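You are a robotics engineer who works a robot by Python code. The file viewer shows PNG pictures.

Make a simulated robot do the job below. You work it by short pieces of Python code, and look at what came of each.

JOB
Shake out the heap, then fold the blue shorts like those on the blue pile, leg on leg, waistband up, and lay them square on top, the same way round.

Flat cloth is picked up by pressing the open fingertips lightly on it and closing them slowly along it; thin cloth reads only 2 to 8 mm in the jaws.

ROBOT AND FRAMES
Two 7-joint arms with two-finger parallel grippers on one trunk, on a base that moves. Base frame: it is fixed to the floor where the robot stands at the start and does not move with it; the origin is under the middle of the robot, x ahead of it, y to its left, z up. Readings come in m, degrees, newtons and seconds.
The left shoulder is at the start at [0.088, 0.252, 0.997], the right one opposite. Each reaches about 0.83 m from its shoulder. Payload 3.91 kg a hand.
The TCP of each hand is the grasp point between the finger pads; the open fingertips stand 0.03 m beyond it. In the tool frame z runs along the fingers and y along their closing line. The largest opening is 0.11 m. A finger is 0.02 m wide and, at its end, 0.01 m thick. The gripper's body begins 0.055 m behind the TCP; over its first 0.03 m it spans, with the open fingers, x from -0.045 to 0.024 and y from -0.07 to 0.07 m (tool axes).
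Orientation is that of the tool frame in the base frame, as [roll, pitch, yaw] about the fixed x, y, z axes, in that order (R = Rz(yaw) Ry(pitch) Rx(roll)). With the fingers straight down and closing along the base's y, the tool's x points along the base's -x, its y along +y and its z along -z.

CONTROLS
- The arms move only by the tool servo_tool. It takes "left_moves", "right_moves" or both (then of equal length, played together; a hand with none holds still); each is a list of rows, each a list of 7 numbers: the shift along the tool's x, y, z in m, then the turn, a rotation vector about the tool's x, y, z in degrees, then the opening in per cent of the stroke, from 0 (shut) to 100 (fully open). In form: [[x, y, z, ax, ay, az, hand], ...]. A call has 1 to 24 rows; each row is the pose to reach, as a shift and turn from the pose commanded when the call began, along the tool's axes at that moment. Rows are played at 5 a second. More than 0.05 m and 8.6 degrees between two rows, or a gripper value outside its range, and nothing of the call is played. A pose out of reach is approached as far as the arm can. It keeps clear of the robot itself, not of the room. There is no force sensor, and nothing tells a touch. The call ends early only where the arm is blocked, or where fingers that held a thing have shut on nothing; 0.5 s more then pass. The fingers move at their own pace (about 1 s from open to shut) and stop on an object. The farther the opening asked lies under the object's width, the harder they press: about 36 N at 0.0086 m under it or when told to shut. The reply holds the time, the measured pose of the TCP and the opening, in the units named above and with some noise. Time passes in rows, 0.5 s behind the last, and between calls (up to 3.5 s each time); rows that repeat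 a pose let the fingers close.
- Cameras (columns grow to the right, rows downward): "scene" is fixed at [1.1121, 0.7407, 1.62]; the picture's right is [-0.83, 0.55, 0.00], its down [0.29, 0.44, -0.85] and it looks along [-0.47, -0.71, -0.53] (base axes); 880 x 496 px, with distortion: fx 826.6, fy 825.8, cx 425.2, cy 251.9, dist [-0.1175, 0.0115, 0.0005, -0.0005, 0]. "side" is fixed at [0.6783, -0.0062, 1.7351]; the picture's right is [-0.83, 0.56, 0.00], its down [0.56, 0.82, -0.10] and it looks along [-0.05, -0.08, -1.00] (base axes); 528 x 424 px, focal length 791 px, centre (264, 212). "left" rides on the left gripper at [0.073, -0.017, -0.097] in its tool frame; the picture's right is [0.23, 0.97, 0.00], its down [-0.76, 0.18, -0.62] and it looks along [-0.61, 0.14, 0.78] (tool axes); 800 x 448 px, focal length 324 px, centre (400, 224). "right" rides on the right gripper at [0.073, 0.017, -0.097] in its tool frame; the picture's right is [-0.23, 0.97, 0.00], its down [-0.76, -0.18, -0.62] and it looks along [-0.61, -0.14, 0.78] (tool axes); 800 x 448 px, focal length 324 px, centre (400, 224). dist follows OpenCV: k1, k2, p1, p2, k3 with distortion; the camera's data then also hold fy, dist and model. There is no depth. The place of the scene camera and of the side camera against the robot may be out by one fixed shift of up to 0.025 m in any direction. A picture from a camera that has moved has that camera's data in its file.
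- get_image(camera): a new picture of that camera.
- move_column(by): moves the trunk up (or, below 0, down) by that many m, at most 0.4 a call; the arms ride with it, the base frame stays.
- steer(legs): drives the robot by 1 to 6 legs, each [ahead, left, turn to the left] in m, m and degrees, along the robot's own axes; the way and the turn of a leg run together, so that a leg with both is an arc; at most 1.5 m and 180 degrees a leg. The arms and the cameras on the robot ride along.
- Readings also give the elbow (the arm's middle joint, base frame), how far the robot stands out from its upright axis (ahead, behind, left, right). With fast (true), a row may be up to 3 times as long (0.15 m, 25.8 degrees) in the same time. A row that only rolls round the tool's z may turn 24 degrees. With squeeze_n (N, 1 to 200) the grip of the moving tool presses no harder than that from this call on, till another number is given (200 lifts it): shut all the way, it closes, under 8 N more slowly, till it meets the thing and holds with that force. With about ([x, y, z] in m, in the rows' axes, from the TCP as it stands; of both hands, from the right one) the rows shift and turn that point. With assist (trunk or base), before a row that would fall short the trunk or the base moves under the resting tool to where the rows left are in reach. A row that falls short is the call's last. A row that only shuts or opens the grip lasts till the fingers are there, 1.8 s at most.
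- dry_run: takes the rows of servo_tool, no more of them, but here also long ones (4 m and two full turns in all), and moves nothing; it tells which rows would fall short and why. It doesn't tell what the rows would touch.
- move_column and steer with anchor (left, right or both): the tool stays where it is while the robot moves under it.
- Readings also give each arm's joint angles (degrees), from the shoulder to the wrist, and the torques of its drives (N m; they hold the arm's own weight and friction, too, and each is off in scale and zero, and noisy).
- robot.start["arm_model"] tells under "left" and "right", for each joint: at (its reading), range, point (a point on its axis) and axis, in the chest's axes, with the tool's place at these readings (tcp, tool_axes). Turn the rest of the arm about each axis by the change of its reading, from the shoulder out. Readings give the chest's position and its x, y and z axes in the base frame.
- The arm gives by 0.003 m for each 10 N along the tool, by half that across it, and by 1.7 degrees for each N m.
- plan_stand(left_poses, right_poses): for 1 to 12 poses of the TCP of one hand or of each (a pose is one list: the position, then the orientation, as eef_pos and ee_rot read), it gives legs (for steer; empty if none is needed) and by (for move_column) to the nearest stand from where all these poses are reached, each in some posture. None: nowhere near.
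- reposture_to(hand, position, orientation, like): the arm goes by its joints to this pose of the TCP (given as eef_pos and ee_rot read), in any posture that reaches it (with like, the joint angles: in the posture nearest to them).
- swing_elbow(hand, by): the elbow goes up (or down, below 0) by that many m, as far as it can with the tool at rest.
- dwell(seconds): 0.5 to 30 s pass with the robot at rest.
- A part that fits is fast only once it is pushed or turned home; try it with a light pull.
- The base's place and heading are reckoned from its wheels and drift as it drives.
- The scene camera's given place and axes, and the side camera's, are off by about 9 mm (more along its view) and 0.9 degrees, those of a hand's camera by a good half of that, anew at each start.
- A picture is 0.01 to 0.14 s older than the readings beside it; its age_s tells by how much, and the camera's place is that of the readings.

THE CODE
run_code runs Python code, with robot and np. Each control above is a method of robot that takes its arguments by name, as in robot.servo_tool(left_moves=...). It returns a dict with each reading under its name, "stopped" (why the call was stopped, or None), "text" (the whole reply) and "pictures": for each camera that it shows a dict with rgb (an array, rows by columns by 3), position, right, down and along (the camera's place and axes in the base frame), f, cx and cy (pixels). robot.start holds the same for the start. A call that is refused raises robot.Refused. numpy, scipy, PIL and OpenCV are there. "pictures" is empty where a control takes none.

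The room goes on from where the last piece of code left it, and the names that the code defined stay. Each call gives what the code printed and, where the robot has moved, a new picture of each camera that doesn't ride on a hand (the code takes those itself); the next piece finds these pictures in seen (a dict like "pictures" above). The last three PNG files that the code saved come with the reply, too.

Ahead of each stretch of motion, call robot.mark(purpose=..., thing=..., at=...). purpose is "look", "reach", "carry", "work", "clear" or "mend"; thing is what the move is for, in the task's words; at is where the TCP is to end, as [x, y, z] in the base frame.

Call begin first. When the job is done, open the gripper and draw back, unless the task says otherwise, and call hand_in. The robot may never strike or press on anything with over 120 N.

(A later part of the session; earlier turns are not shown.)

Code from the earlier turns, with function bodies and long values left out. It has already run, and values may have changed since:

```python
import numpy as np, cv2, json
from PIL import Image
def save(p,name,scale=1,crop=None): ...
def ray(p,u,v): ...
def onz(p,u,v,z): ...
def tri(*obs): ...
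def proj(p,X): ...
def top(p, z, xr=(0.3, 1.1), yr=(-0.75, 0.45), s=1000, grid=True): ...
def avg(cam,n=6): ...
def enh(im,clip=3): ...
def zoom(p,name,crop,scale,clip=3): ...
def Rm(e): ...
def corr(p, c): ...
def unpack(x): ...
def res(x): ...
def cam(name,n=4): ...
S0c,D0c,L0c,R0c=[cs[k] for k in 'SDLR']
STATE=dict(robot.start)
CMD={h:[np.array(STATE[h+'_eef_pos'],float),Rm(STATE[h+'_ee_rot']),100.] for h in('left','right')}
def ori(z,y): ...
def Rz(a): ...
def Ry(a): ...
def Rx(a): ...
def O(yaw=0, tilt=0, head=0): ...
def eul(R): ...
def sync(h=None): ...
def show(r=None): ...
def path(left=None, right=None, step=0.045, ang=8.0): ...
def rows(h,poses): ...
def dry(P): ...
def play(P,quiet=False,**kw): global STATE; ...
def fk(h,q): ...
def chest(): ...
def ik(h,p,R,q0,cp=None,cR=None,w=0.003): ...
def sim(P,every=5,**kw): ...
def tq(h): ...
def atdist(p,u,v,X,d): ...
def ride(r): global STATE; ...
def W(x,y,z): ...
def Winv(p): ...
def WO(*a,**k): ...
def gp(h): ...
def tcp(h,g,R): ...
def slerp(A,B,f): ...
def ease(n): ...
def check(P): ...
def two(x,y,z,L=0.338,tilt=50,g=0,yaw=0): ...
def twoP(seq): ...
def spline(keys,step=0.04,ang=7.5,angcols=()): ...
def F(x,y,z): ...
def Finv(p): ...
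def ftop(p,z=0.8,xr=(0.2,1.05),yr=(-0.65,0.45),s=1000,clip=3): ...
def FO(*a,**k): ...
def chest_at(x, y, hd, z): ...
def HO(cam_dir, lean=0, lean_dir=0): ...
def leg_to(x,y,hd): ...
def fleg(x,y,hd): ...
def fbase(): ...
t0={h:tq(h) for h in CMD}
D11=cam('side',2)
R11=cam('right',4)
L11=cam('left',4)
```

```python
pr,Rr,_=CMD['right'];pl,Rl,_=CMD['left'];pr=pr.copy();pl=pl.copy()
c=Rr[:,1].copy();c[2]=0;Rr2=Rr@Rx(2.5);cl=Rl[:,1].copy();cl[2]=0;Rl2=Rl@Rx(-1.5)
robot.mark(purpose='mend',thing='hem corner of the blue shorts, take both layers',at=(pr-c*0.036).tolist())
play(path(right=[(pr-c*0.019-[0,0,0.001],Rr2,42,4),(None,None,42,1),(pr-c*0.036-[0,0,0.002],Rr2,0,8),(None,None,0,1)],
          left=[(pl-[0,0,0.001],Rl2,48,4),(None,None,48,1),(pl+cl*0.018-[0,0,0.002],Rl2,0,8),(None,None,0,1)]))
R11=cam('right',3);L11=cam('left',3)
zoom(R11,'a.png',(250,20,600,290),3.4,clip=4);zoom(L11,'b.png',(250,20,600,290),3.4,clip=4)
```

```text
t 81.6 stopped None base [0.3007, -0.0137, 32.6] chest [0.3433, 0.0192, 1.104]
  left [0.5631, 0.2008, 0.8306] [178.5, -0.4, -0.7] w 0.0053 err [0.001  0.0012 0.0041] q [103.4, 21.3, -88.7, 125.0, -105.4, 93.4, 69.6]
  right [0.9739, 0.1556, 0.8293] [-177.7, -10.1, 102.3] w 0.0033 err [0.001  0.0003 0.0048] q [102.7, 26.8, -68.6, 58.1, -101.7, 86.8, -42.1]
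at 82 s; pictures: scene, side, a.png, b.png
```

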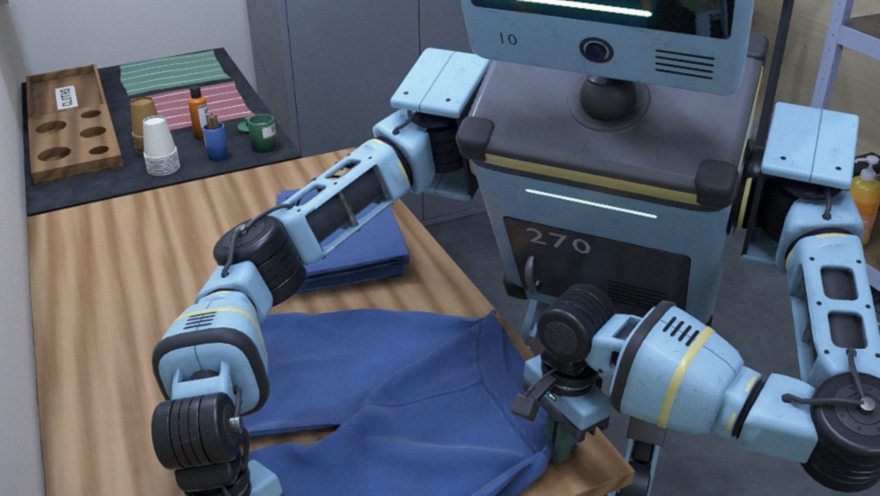

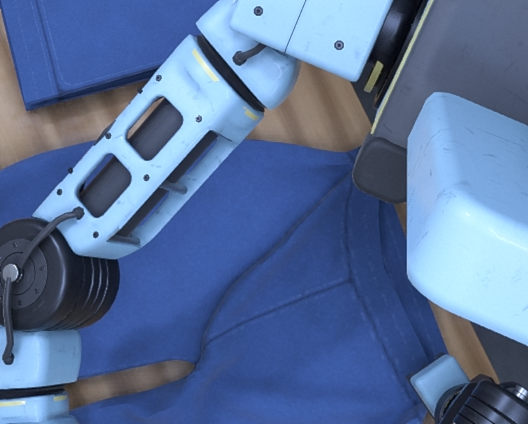

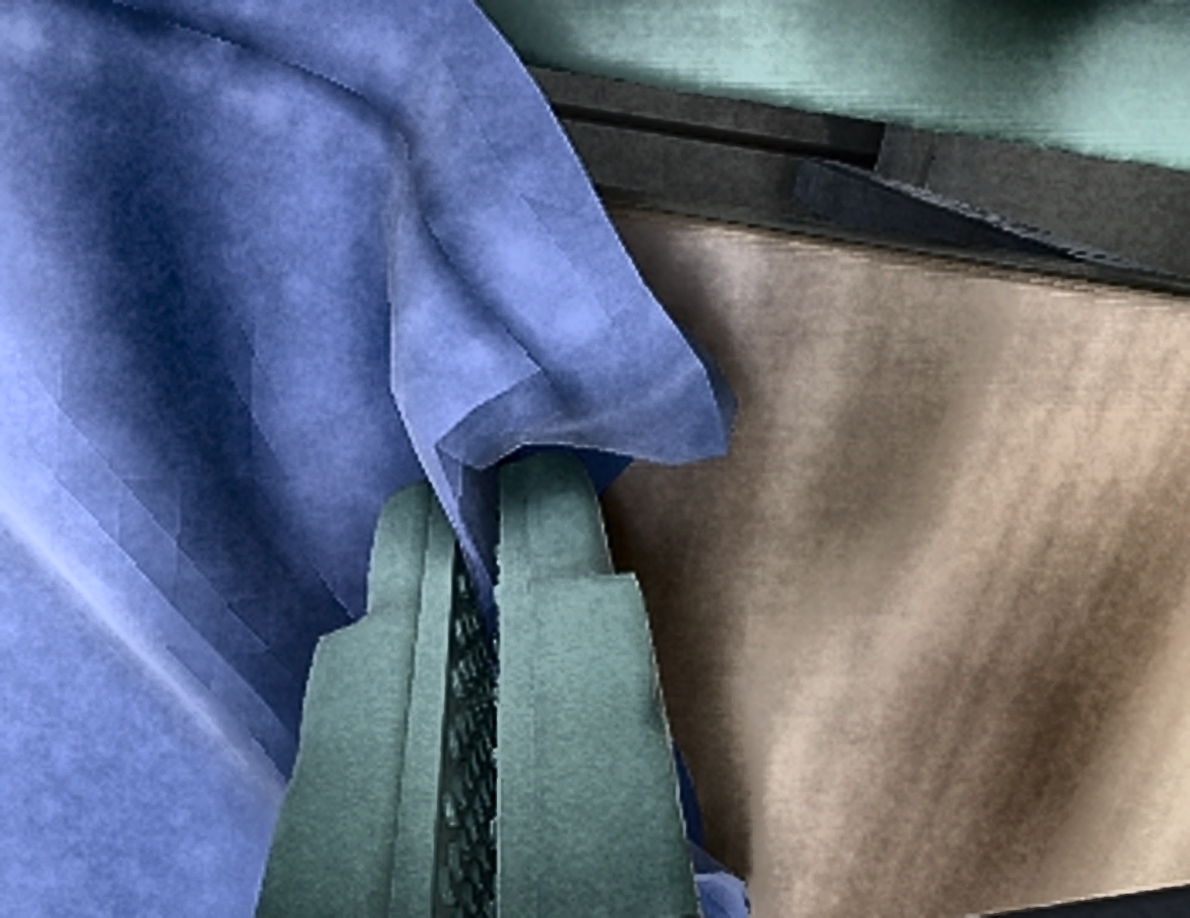

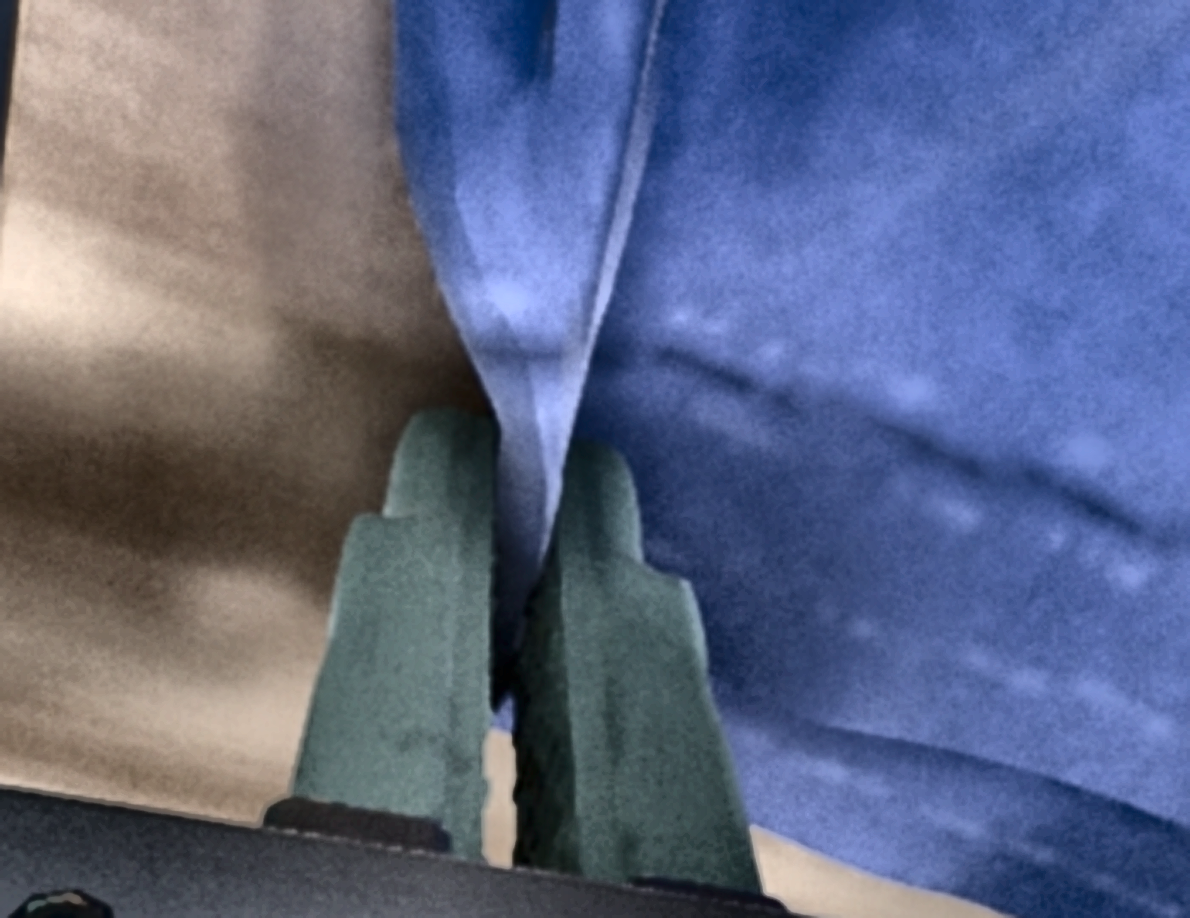

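```python
robot.mark(purpose='mend',thing='left leg of the blue shorts, take its closed side edge',at=F(0.735,0.29,0.83).tolist())
Rr=HO(118,10,118)
play(path(right=[(F(0.748,0.280,0.84),Rr,0,1),(F(0.776,0.268,0.836),Rr,0,2),(None,None,30,3),(F(0.765,0.27,0.875),HO(130,8,118),50,2),(F(0.735,0.285,0.885),HO(183),58)]))
R12=cam('right',3);S12=cam('scene',2)
save(enh(R12['rgb']),'a.png',1.5)
Image.fromarray(ftop(R12,0.80,(0.58,0.9),(0.08,0.42),2800)).save('b.png')
```

```text
t 95.0 stopped None base [0.3007, -0.0137, 32.6] chest [0.3438, 0.0193, 1.1039]
  left [0.5632, 0.2007, 0.8306] [178.5, -0.3, -0.7] w 0.0053 err [0.0011 0.0011 0.0041] q [103.4, 21.3, -88.7, 125.1, -105.3, 93.4, 69.7]
  right [0.9681, 0.1584, 0.8836] [-179.6, -0.1, 167.4] w 0.0643 err [-0.0006 -0.0011 -0.0014] q [111.4, 24.3, -75.6, 59.2, -102.4, 95.4, -101.4]
at 95 s; pictures: scene, side, a.png, b.png
```

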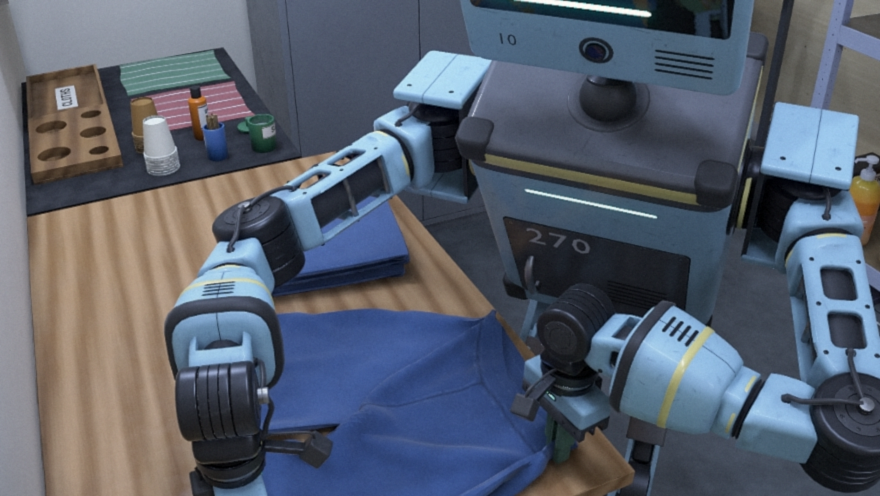

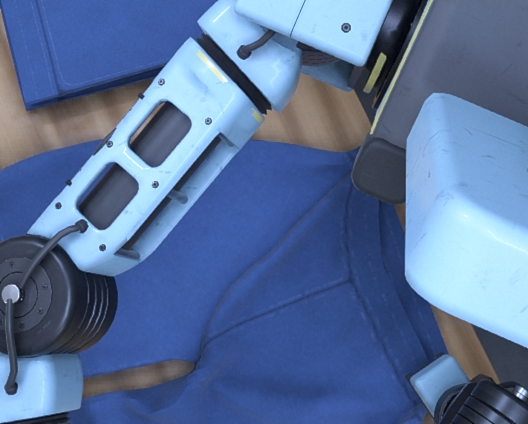

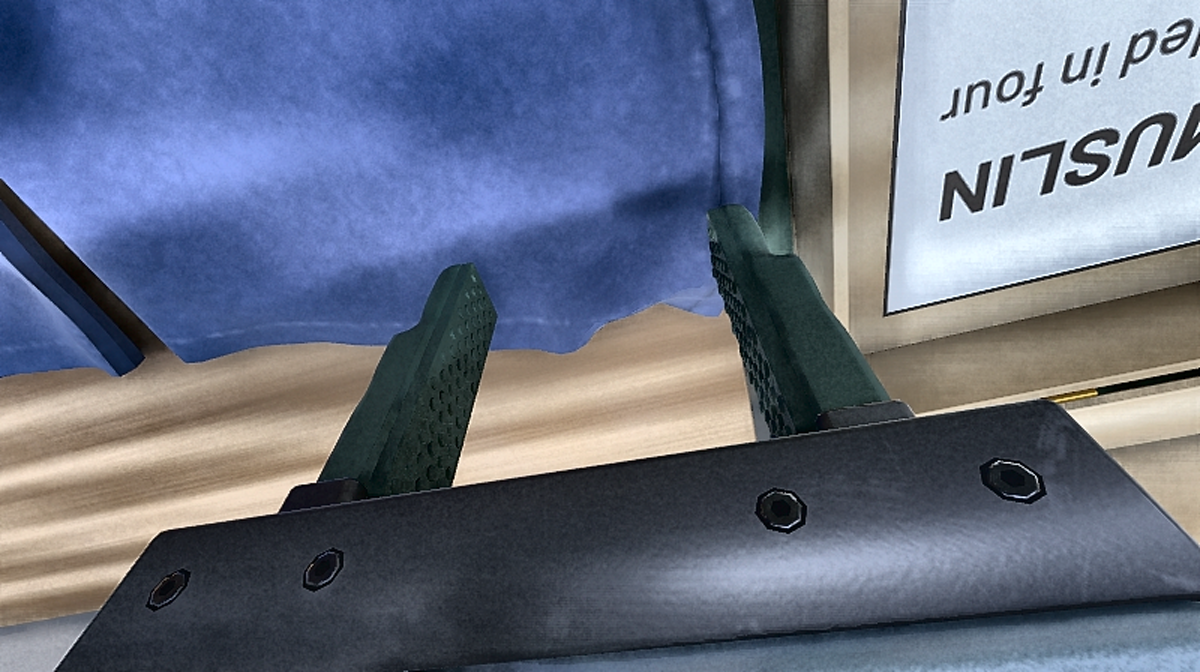

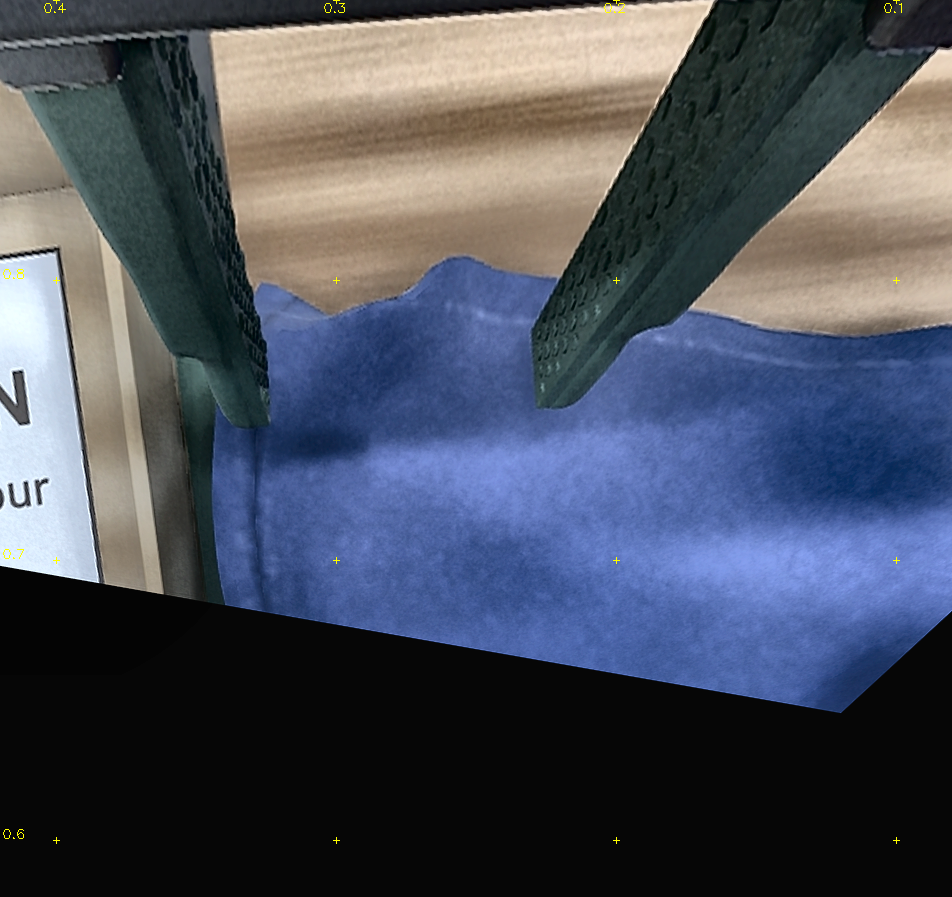

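```python
Ra=HO(183)@Rx(-5);Rb=HO(183)@Rx(1.2)
play(path(right=[(F(0.748,0.312,0.85),Ra,36,2),(F(0.748,0.312,0.828),Ra,36,2),(F(0.748,0.298,0.829),Ra,61,5)]))
R12=cam('right',3)
save(enh(R12['rgb']),'a.png',1.5)
```

```text
t 97.2 stopped None base [0.3007, -0.0137, 32.6] chest [0.3432, 0.0193, 1.1039]
  left [0.5631, 0.2007, 0.8306] [178.5, -0.4, -0.7] w 0.0053 err [0.001  0.0011 0.0041] q [103.4, 21.3, -88.7, 125.1, -105.4, 93.4, 69.7]
  right [0.9839, 0.1697, 0.8324] [175.2, 0.0, 167.3] w 0.067 err [-0.0008  0.0012  0.0034] q [106.8, 23.0, -75.4, 54.1, -104.0, 85.6, -105.3]
at 97 s; pictures: scene, side, a.png
```

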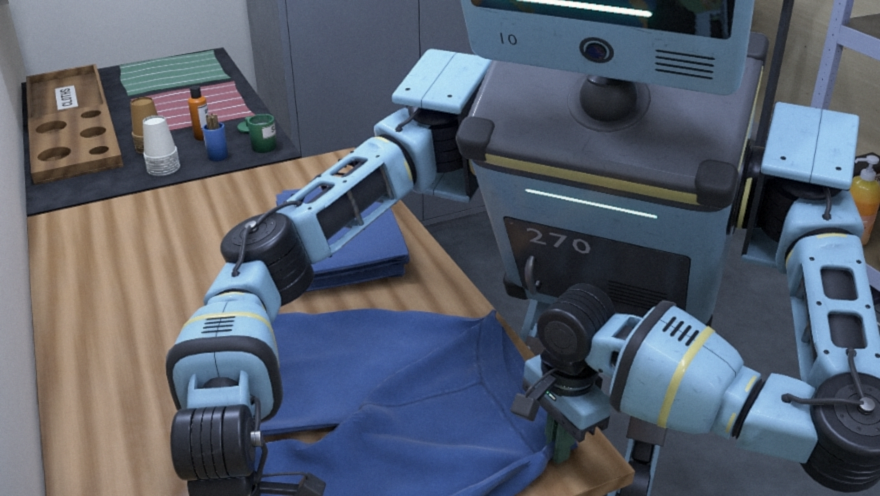

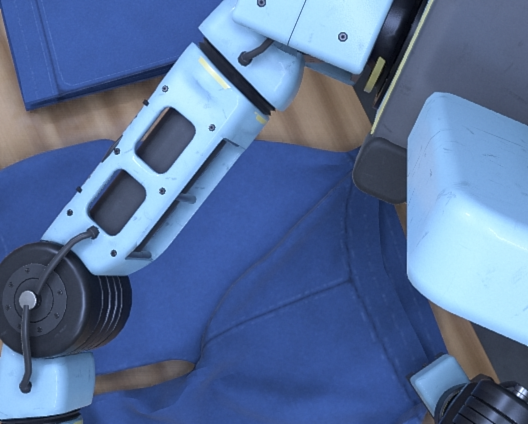

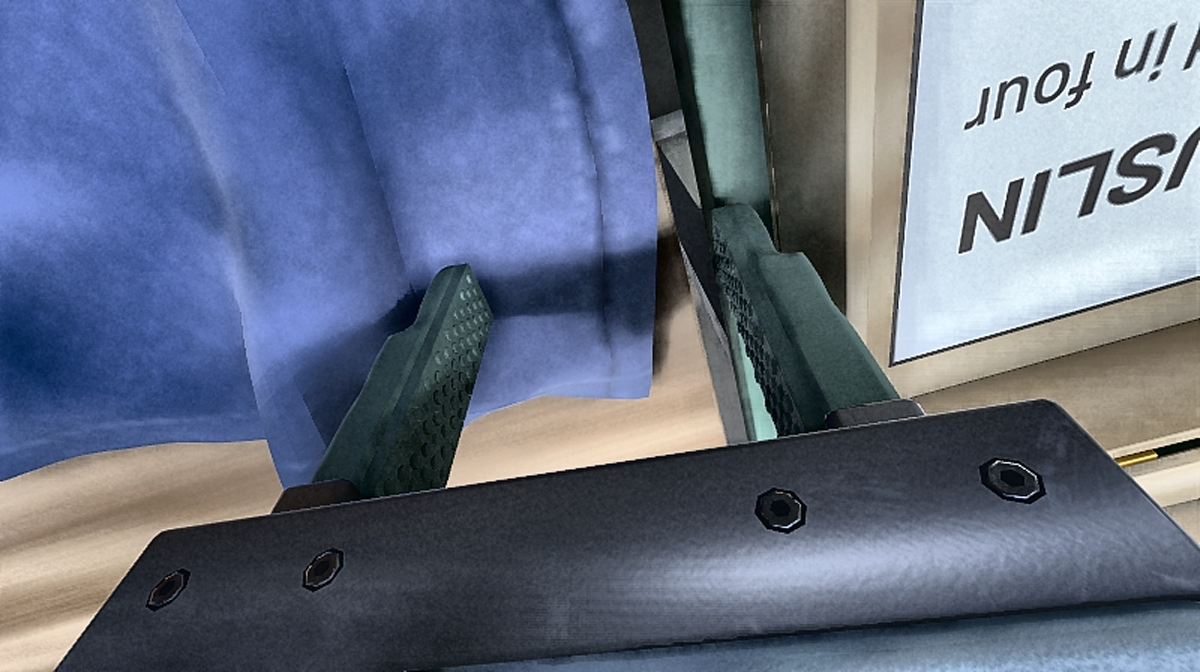

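```python
robot.mark(purpose='reach',thing='left leg of the blue shorts, side edge at the hem',at=F(0.748,0.297,0.828).tolist())
play(path(right=[(F(0.748,0.298,0.8275),HO(183)@Rx(0.3),54,2),(F(0.748,0.296,0.826),Rb,42,2),(F(0.748,0.294,0.826),Rb,0,7),(None,None,0,1)]))
R12=cam('right',3)
zoom(R12,'a.png',(200,20,600,330),3,clip=4)
```

```text
t 106.4 stopped None base [0.3007, -0.0137, 32.6] chest [0.3433, 0.0192, 1.1039]
  left [0.5631, 0.2005, 0.8306] [178.5, -0.4, -0.7] w 0.0053 err [0.001  0.0009 0.0041] q [103.4, 21.3, -88.7, 125.1, -105.4, 93.4, 69.7]
  right [0.9834, 0.1648, 0.8289] [-178.9, 0.1, 167.4] w 0.0068 err [-0.0002  0.0002  0.0029] q [108.1, 19.6, -77.5, 48.4, -104.4, 89.7, -107.1]
at 106 s; pictures: scene, side, a.png
```

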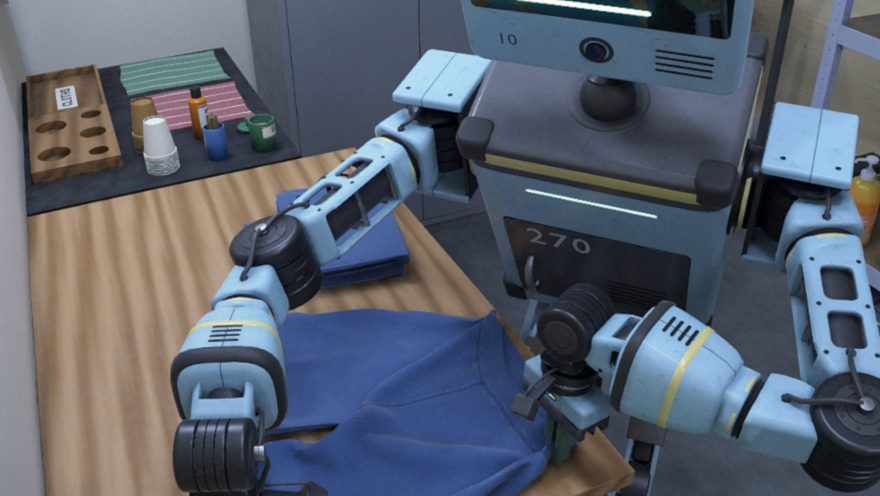

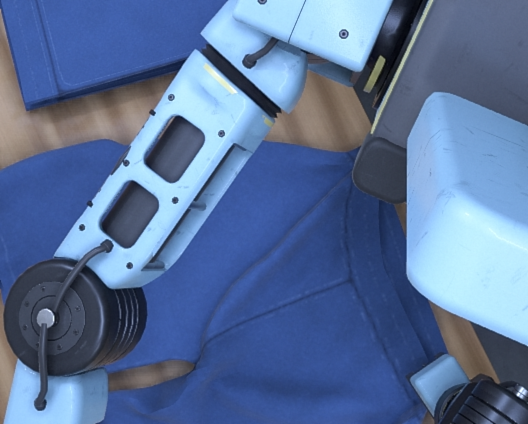

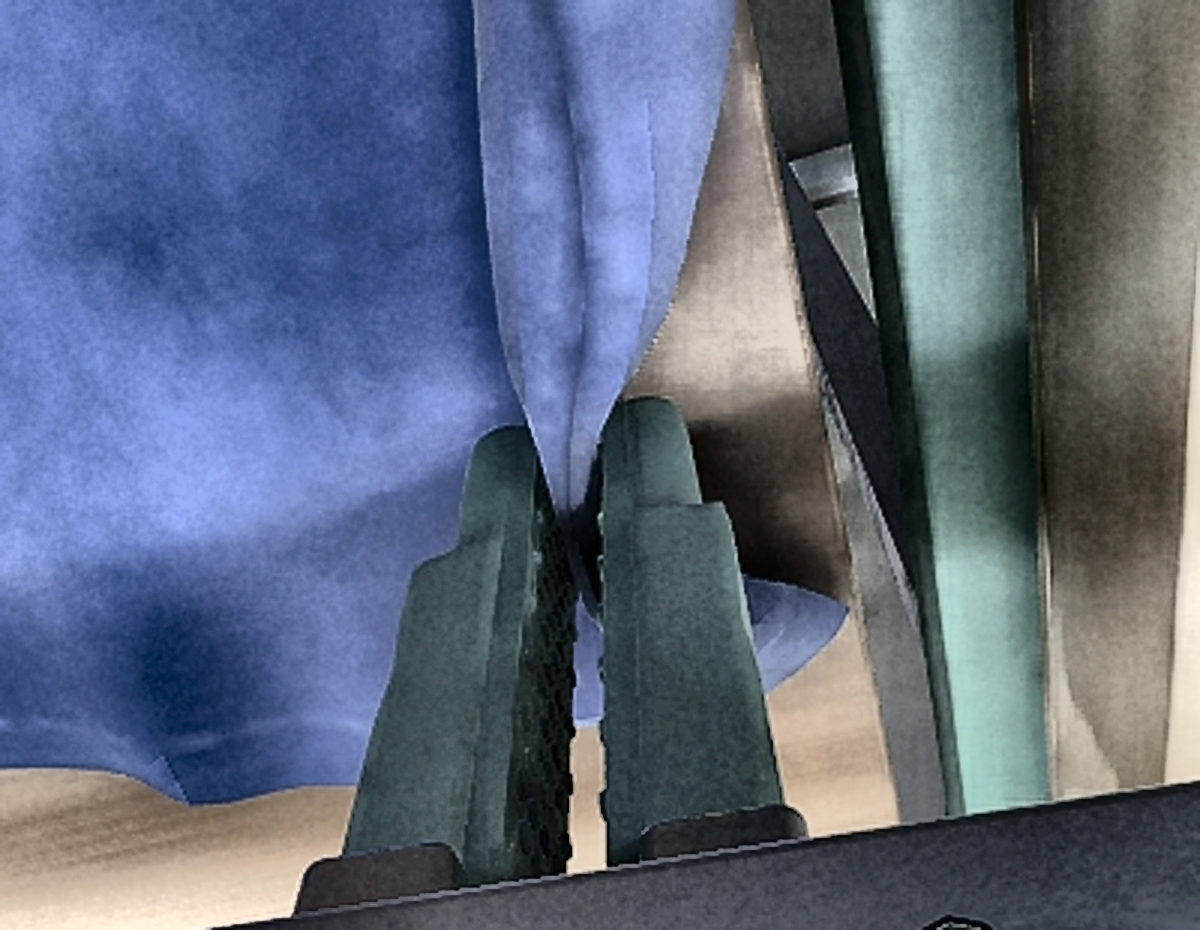

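```python
P=path(left=[(F(0.334,0.210,0.85),HO(12),0,2),(F(0.336,0.188,0.902),HO(5),0,3)],right=[(F(0.748,0.285,0.865),HO(183),0,2),(F(0.748,0.205,0.975),HO(181),0,3)],step=0.035)
robot.mark(purpose='work',thing='blue shorts, fold leg on leg',at=F(0.748,-0.155,0.84).tolist())
r=play(P)
S13=cam('scene',2);R13=cam('right',2);L13=cam('left',2)
Image.fromarray(ftop(S13)).save('a.png');save(enh(R13['rgb']),'b.png',1.4);save(enh(L13['rgb']),'c.png',1.4)
```

```text
t 108.1 stopped None base [0.3006, -0.0138, 32.6] chest [0.3441, 0.0193, 1.1045]
  left [0.5586, 0.1744, 0.9005] [-179.9, 0.0, -10.6] w 0.0052 err [ 0.0003  0.0003 -0.0015] q [112.2, 15.3, -84.1, 126.6, -94.0, 97.7, 67.5]
  right [0.9585, 0.0786, 0.9741] [-179.6, 0.1, 165.3] w 0.0034 err [-0.0011 -0.0003 -0.0009] q [116.8, 38.4, -71.8, 77.0, -96.5, 105.4, -95.4]
at 108 s; pictures: scene, side, a.png, b.png, c.png
```

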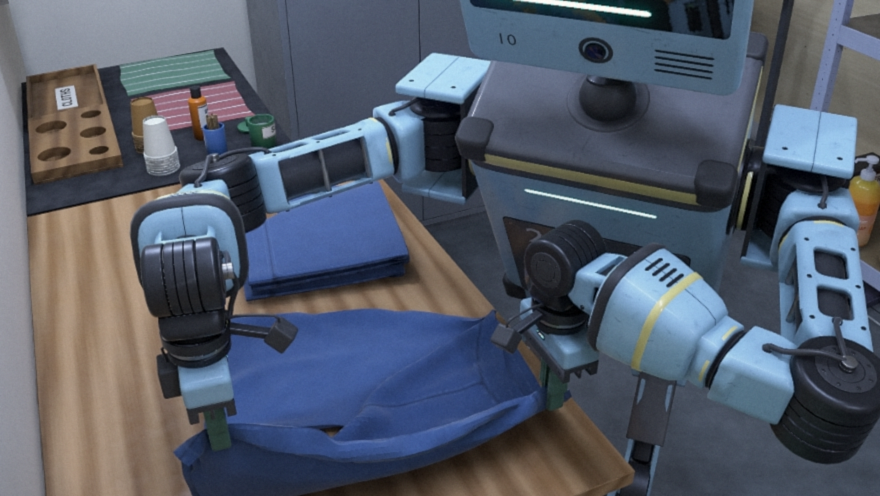

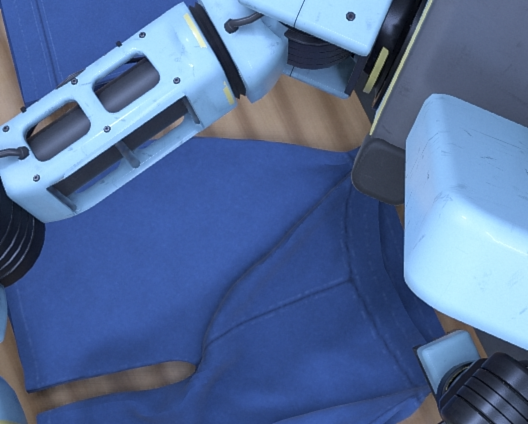

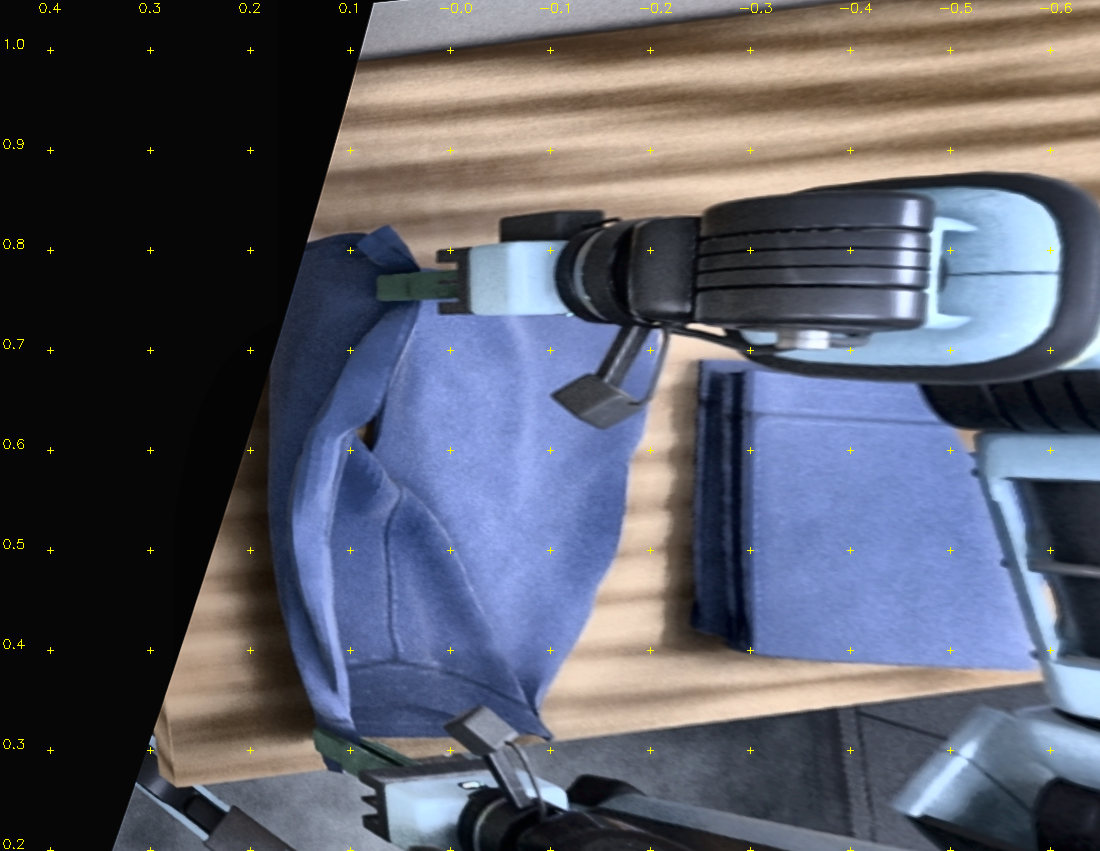

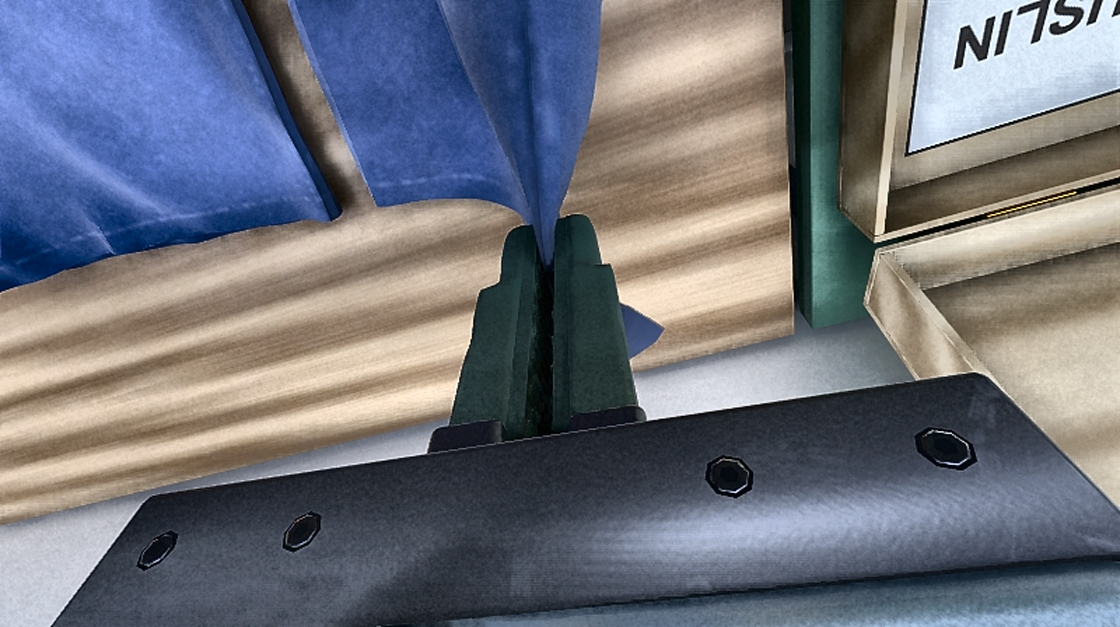

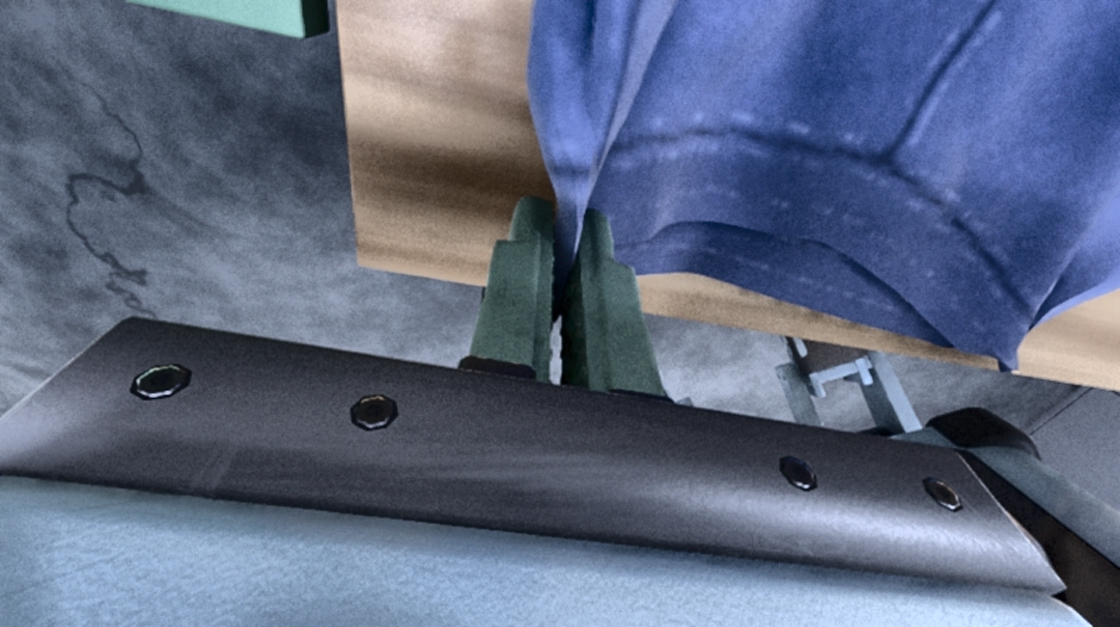

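```python
(bx,by),bh=fbase()
r=ride(robot.steer(legs=[fleg(bx,by-0.21,bh)]));print(fbase())
print(Finv(STATE['left_eef_pos']),Finv(STATE['right_eef_pos']))
S14=cam('scene',2);R14=cam('right',2);L14=cam('left',2);D14=cam('side',2)
Image.fromarray(np.hstack([ftop(S14,0.8,(0.22,0.9),(-0.32,0.22),1200),ftop(D14,0.8,(0.22,0.9),(-0.32,0.22),1200)])).save('a.png');save(enh(R14['rgb']),'b.png',1.4);save(enh(L14['rgb']),'c.png',1.4)
```

```text
t 111.4 stopped None base [0.2406, -0.214, 32.5] chest [0.2865, -0.1849, 1.1045]
  left [0.5014, -0.0302, 0.9005] [-179.7, 0.0, -10.7] w 0.0052 err [0. 0. 0.] q [112.2, 15.2, -84.1, 126.5, -94.0, 97.7, 67.5]
  right [0.9013, -0.1274, 0.9738] [-179.7, 0.1, 165.2] w 0.0034 err [0. 0. 0.] q [116.8, 38.4, -71.8, 77.0, -96.6, 105.4, -95.5]
(array([ 0.135, -0.272]), 48.2)
[ 0.33646093 -0.02405082  0.9005    ] [ 0.74774372 -0.00941134  0.9738    ]
at 112 s; pictures: scene, side, a.png, b.png, c.png
```

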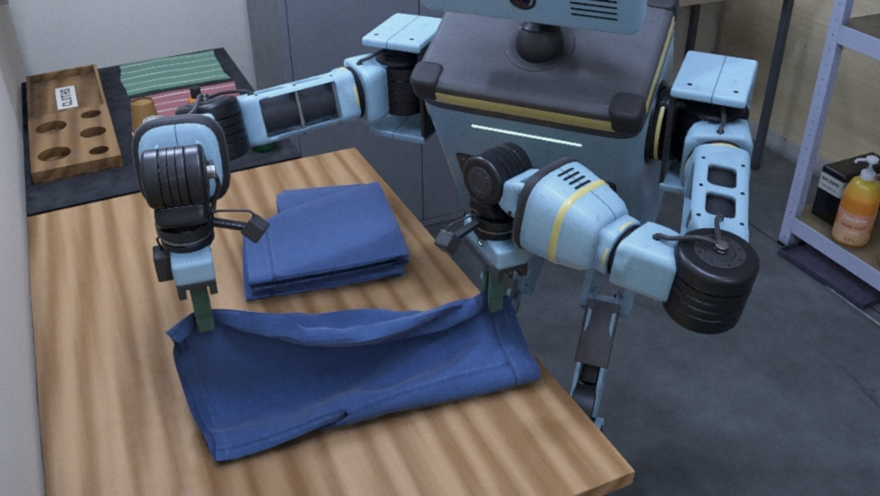

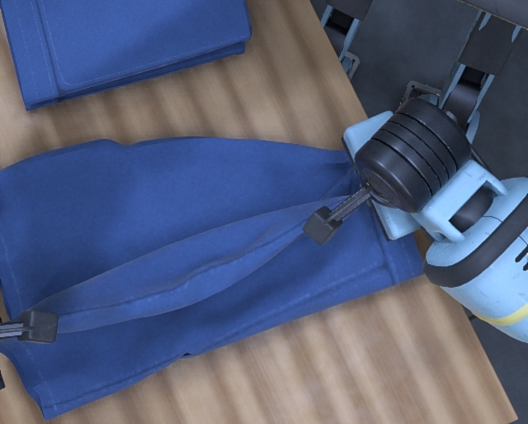

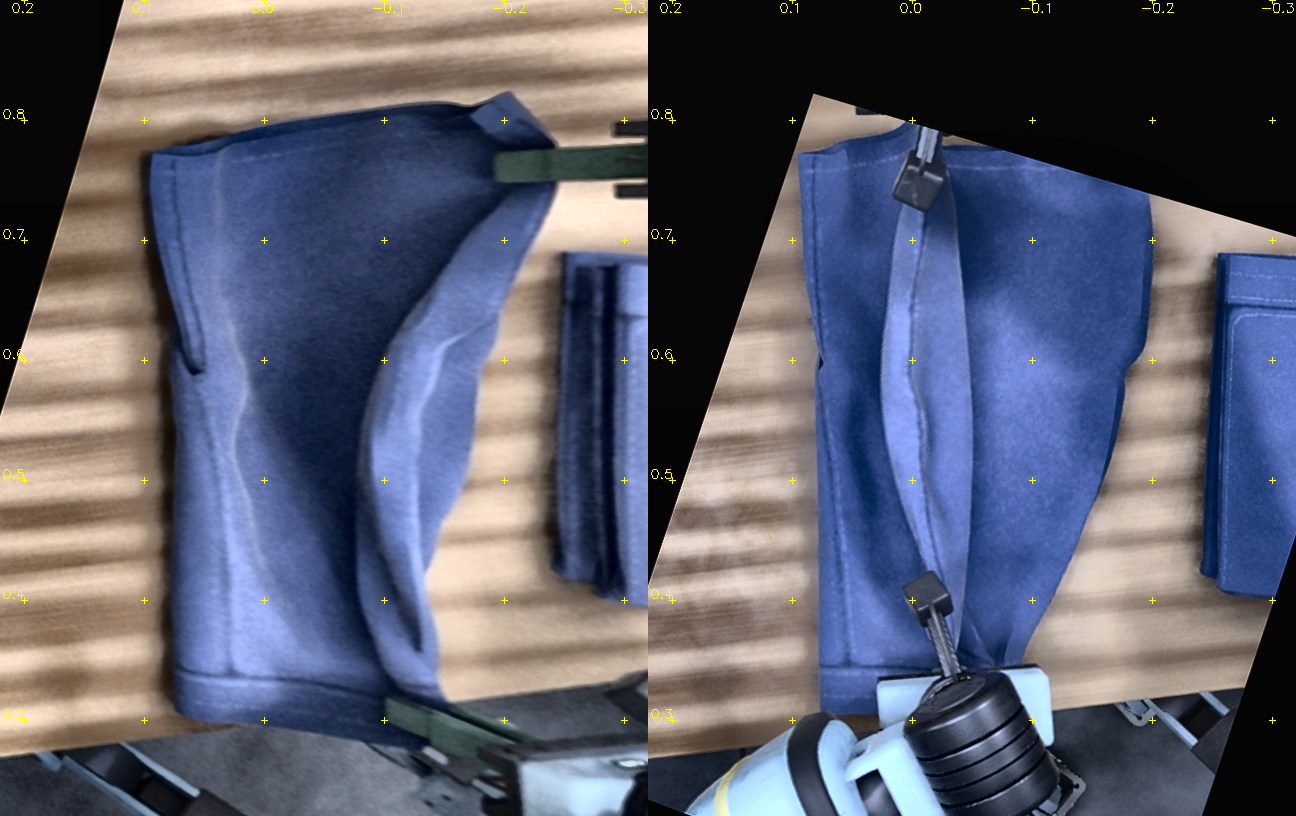

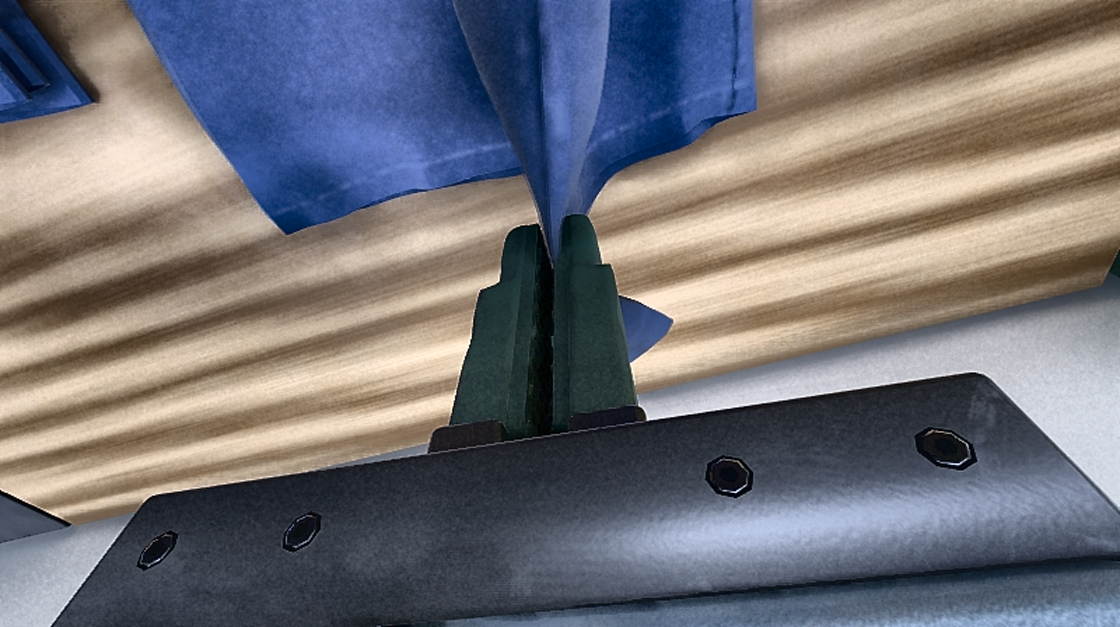

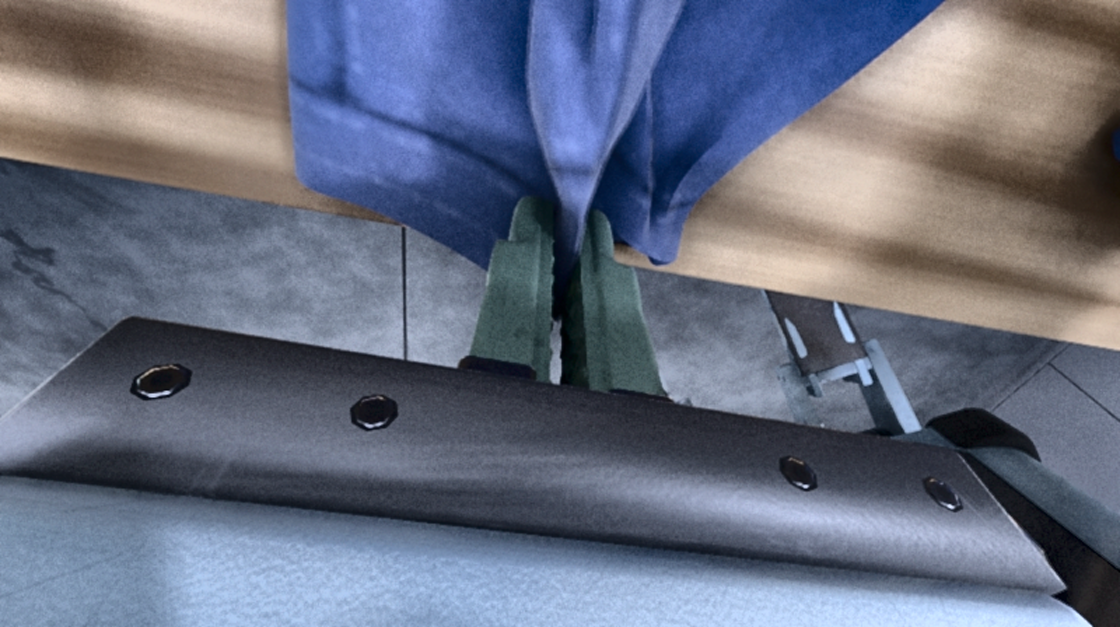

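```python
print('waist corner R',Finv(onz(L14,662/1.4,262/1.4,0.812)).round(3),'band R',Finv(onz(L14,690/1.4,205/1.4,0.803)).round(3),'fold corner',Finv(onz(L14,300/1.4,185/1.4,0.812)).round(3))
print('hem corner R',Finv(onz(R14,287/1.4,234/1.4,0.80)).round(3),'edge',Finv(onz(R14,205/1.4,125/1.4,0.80)).round(3),Finv(onz(R14,130/1.4,2/1.4,0.80)).round(3),'inner',Finv(onz(R14,755/1.4,110/1.4,0.803)).round(3),'hem mid',Finv(onz(R14,470/1.4,183/1.4,0.80)).round(3))
print('pile far-left bottom',Finv(onz(R14,95/1.4,102/1.4,0.797)).round(3), 'fixed:',Finv(onz(S0c,225+132/6,165+810/6,0.795)).round(3))
Image.fromarray(np.hstack([ftop(L14,0.805,(0.22,0.52),(-0.2,0.12),2000),ftop(R14,0.80,(0.6,0.9),(-0.24,0.12),2000)])).save('a.png')
zoom(S14,'b.png',(150,280,560,480),3,clip=4)
```

```text
waist corner R [ 0.307 -0.081  0.812] band R [ 0.334 -0.084  0.803] fold corner [0.294 0.081 0.812]
hem corner R [ 0.781 -0.194  0.8  ] edge [ 0.71  -0.199  0.8  ] [ 0.652 -0.195  0.8  ] inner [0.765 0.101 0.803] hem mid [ 0.773 -0.065  0.8  ]
pile far-left bottom [ 0.687 -0.252  0.797] fixed: [ 0.689 -0.257  0.795]
at 112 s; pictures: a.png, b.png
```

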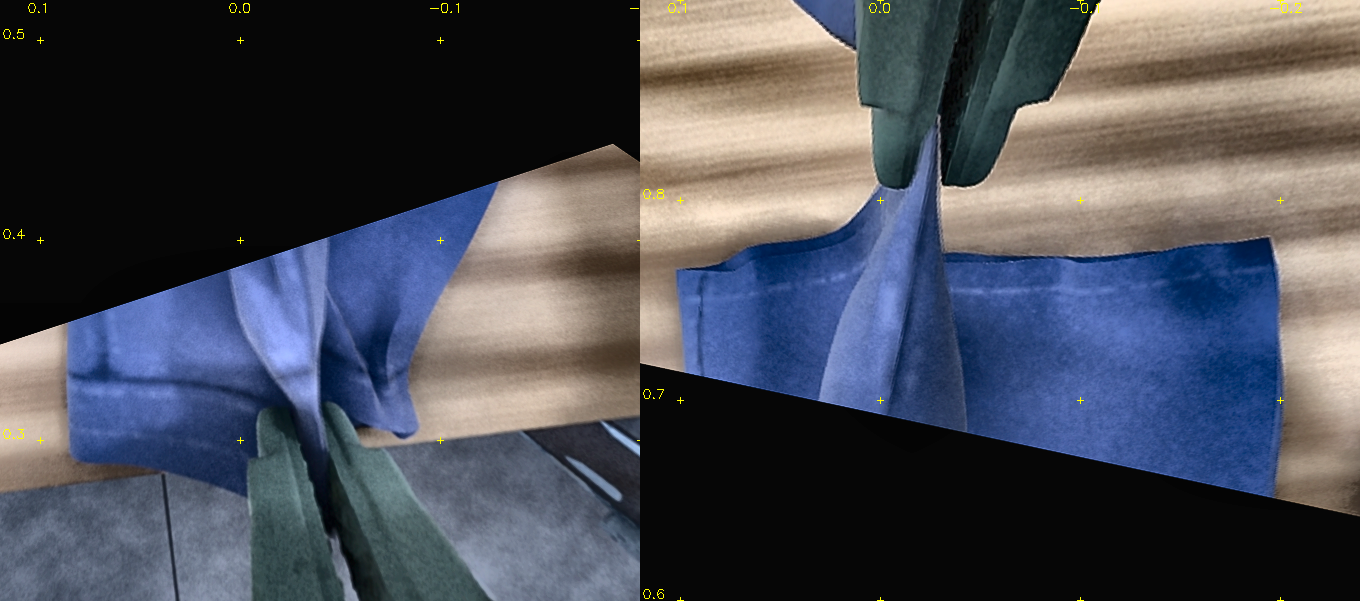

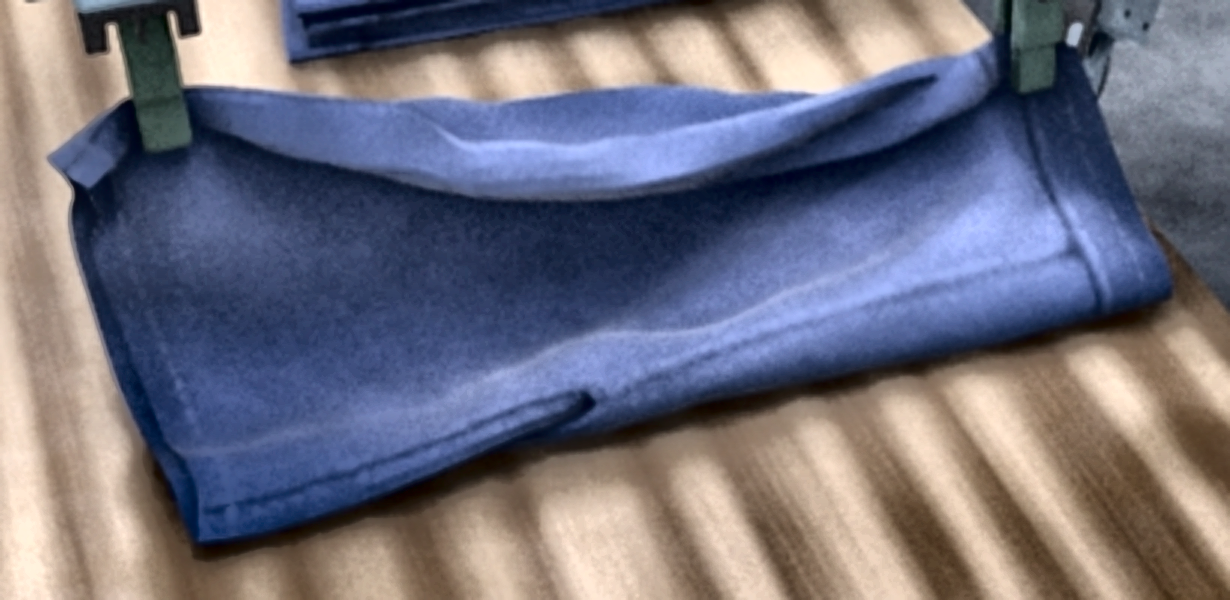

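```python
def tipto(p,R): return F(*p)-R[:,2]*0.03
Rr=HO(180,38,90);Rl=HO(3,8,90)
P=path(left=[(tipto((0.334,-0.032,0.862),HO(4,3,90)),HO(4,3,90),0),(tipto((0.331,-0.046,0.819),Rl),Rl,0)],
       right=[(tipto((0.745,-0.10,0.915),HO(180,22,90)),HO(180,22,90),0,3),(tipto((0.742,-0.174,0.822),Rr),Rr,0,4)],step=0.035)
sim(P,every=3);r=dry(P)
if 'every row is in reach' in r['text']: play(P)
S15=cam('scene',2);D15=cam('side',2)
Image.fromarray(np.hstack([ftop(S15,0.81,(0.22,0.9),(-0.32,0.22),1200),ftop(D15,0.81,(0.22,0.9),(-0.32,0.22),1200)])).save('a.png');zoom(S15,'b.png',(150,280,560,480),3,clip=4)
```

```text
left 2 [ 0.498 -0.037  0.894] [112.  13. -86. 127. -96.  98.  69.] 0.0 0.0
left 5 [ 0.493 -0.046  0.87 ] [ 111.   10.  -90.  127. -100.   99.   72.] 0.0 0.0
left 7 [ 0.489 -0.054  0.849] [ 110.    8.  -94.  127. -104.   99.   74.] 0.0 0.0
right 2 [ 0.879 -0.2    0.951] [106.  61. -65. 102. -93.  87. -93.] 0.0 0.0
right 5 [ 0.859 -0.263  0.894] [  93.   81.  -67.  114.  -90.   59. -101.] 0.0 0.0
right 7 [ 0.846 -0.302  0.846] [  85.   90.  -73.  116.  -83.   38. -114.] 0.0 0.0
8 rows: every row is in reach
t 114.7 stopped None base [0.2407, -0.2138, 32.5] chest [0.2862, -0.1821, 1.1046]
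  left [0.4892, -0.0515, 0.8484] [-172.5, -0.6, -12.7] w 0.0052 err [ 0.0001  0.0024 -0.0003] q [111.4, 7.8, -95.0, 126.8, -103.3, 97.3, 74.0]
  right [0.846, -0.2995, 0.8456] [142.3, 0.1, 164.5] w 0.0033 err [-0.0002  0.0026 -0.    ] q [79.9, 89.6, -67.5, 115.6, -83.5, 38.3, -113.6]
at 115 s; pictures: scene, side, a.png, b.png
```

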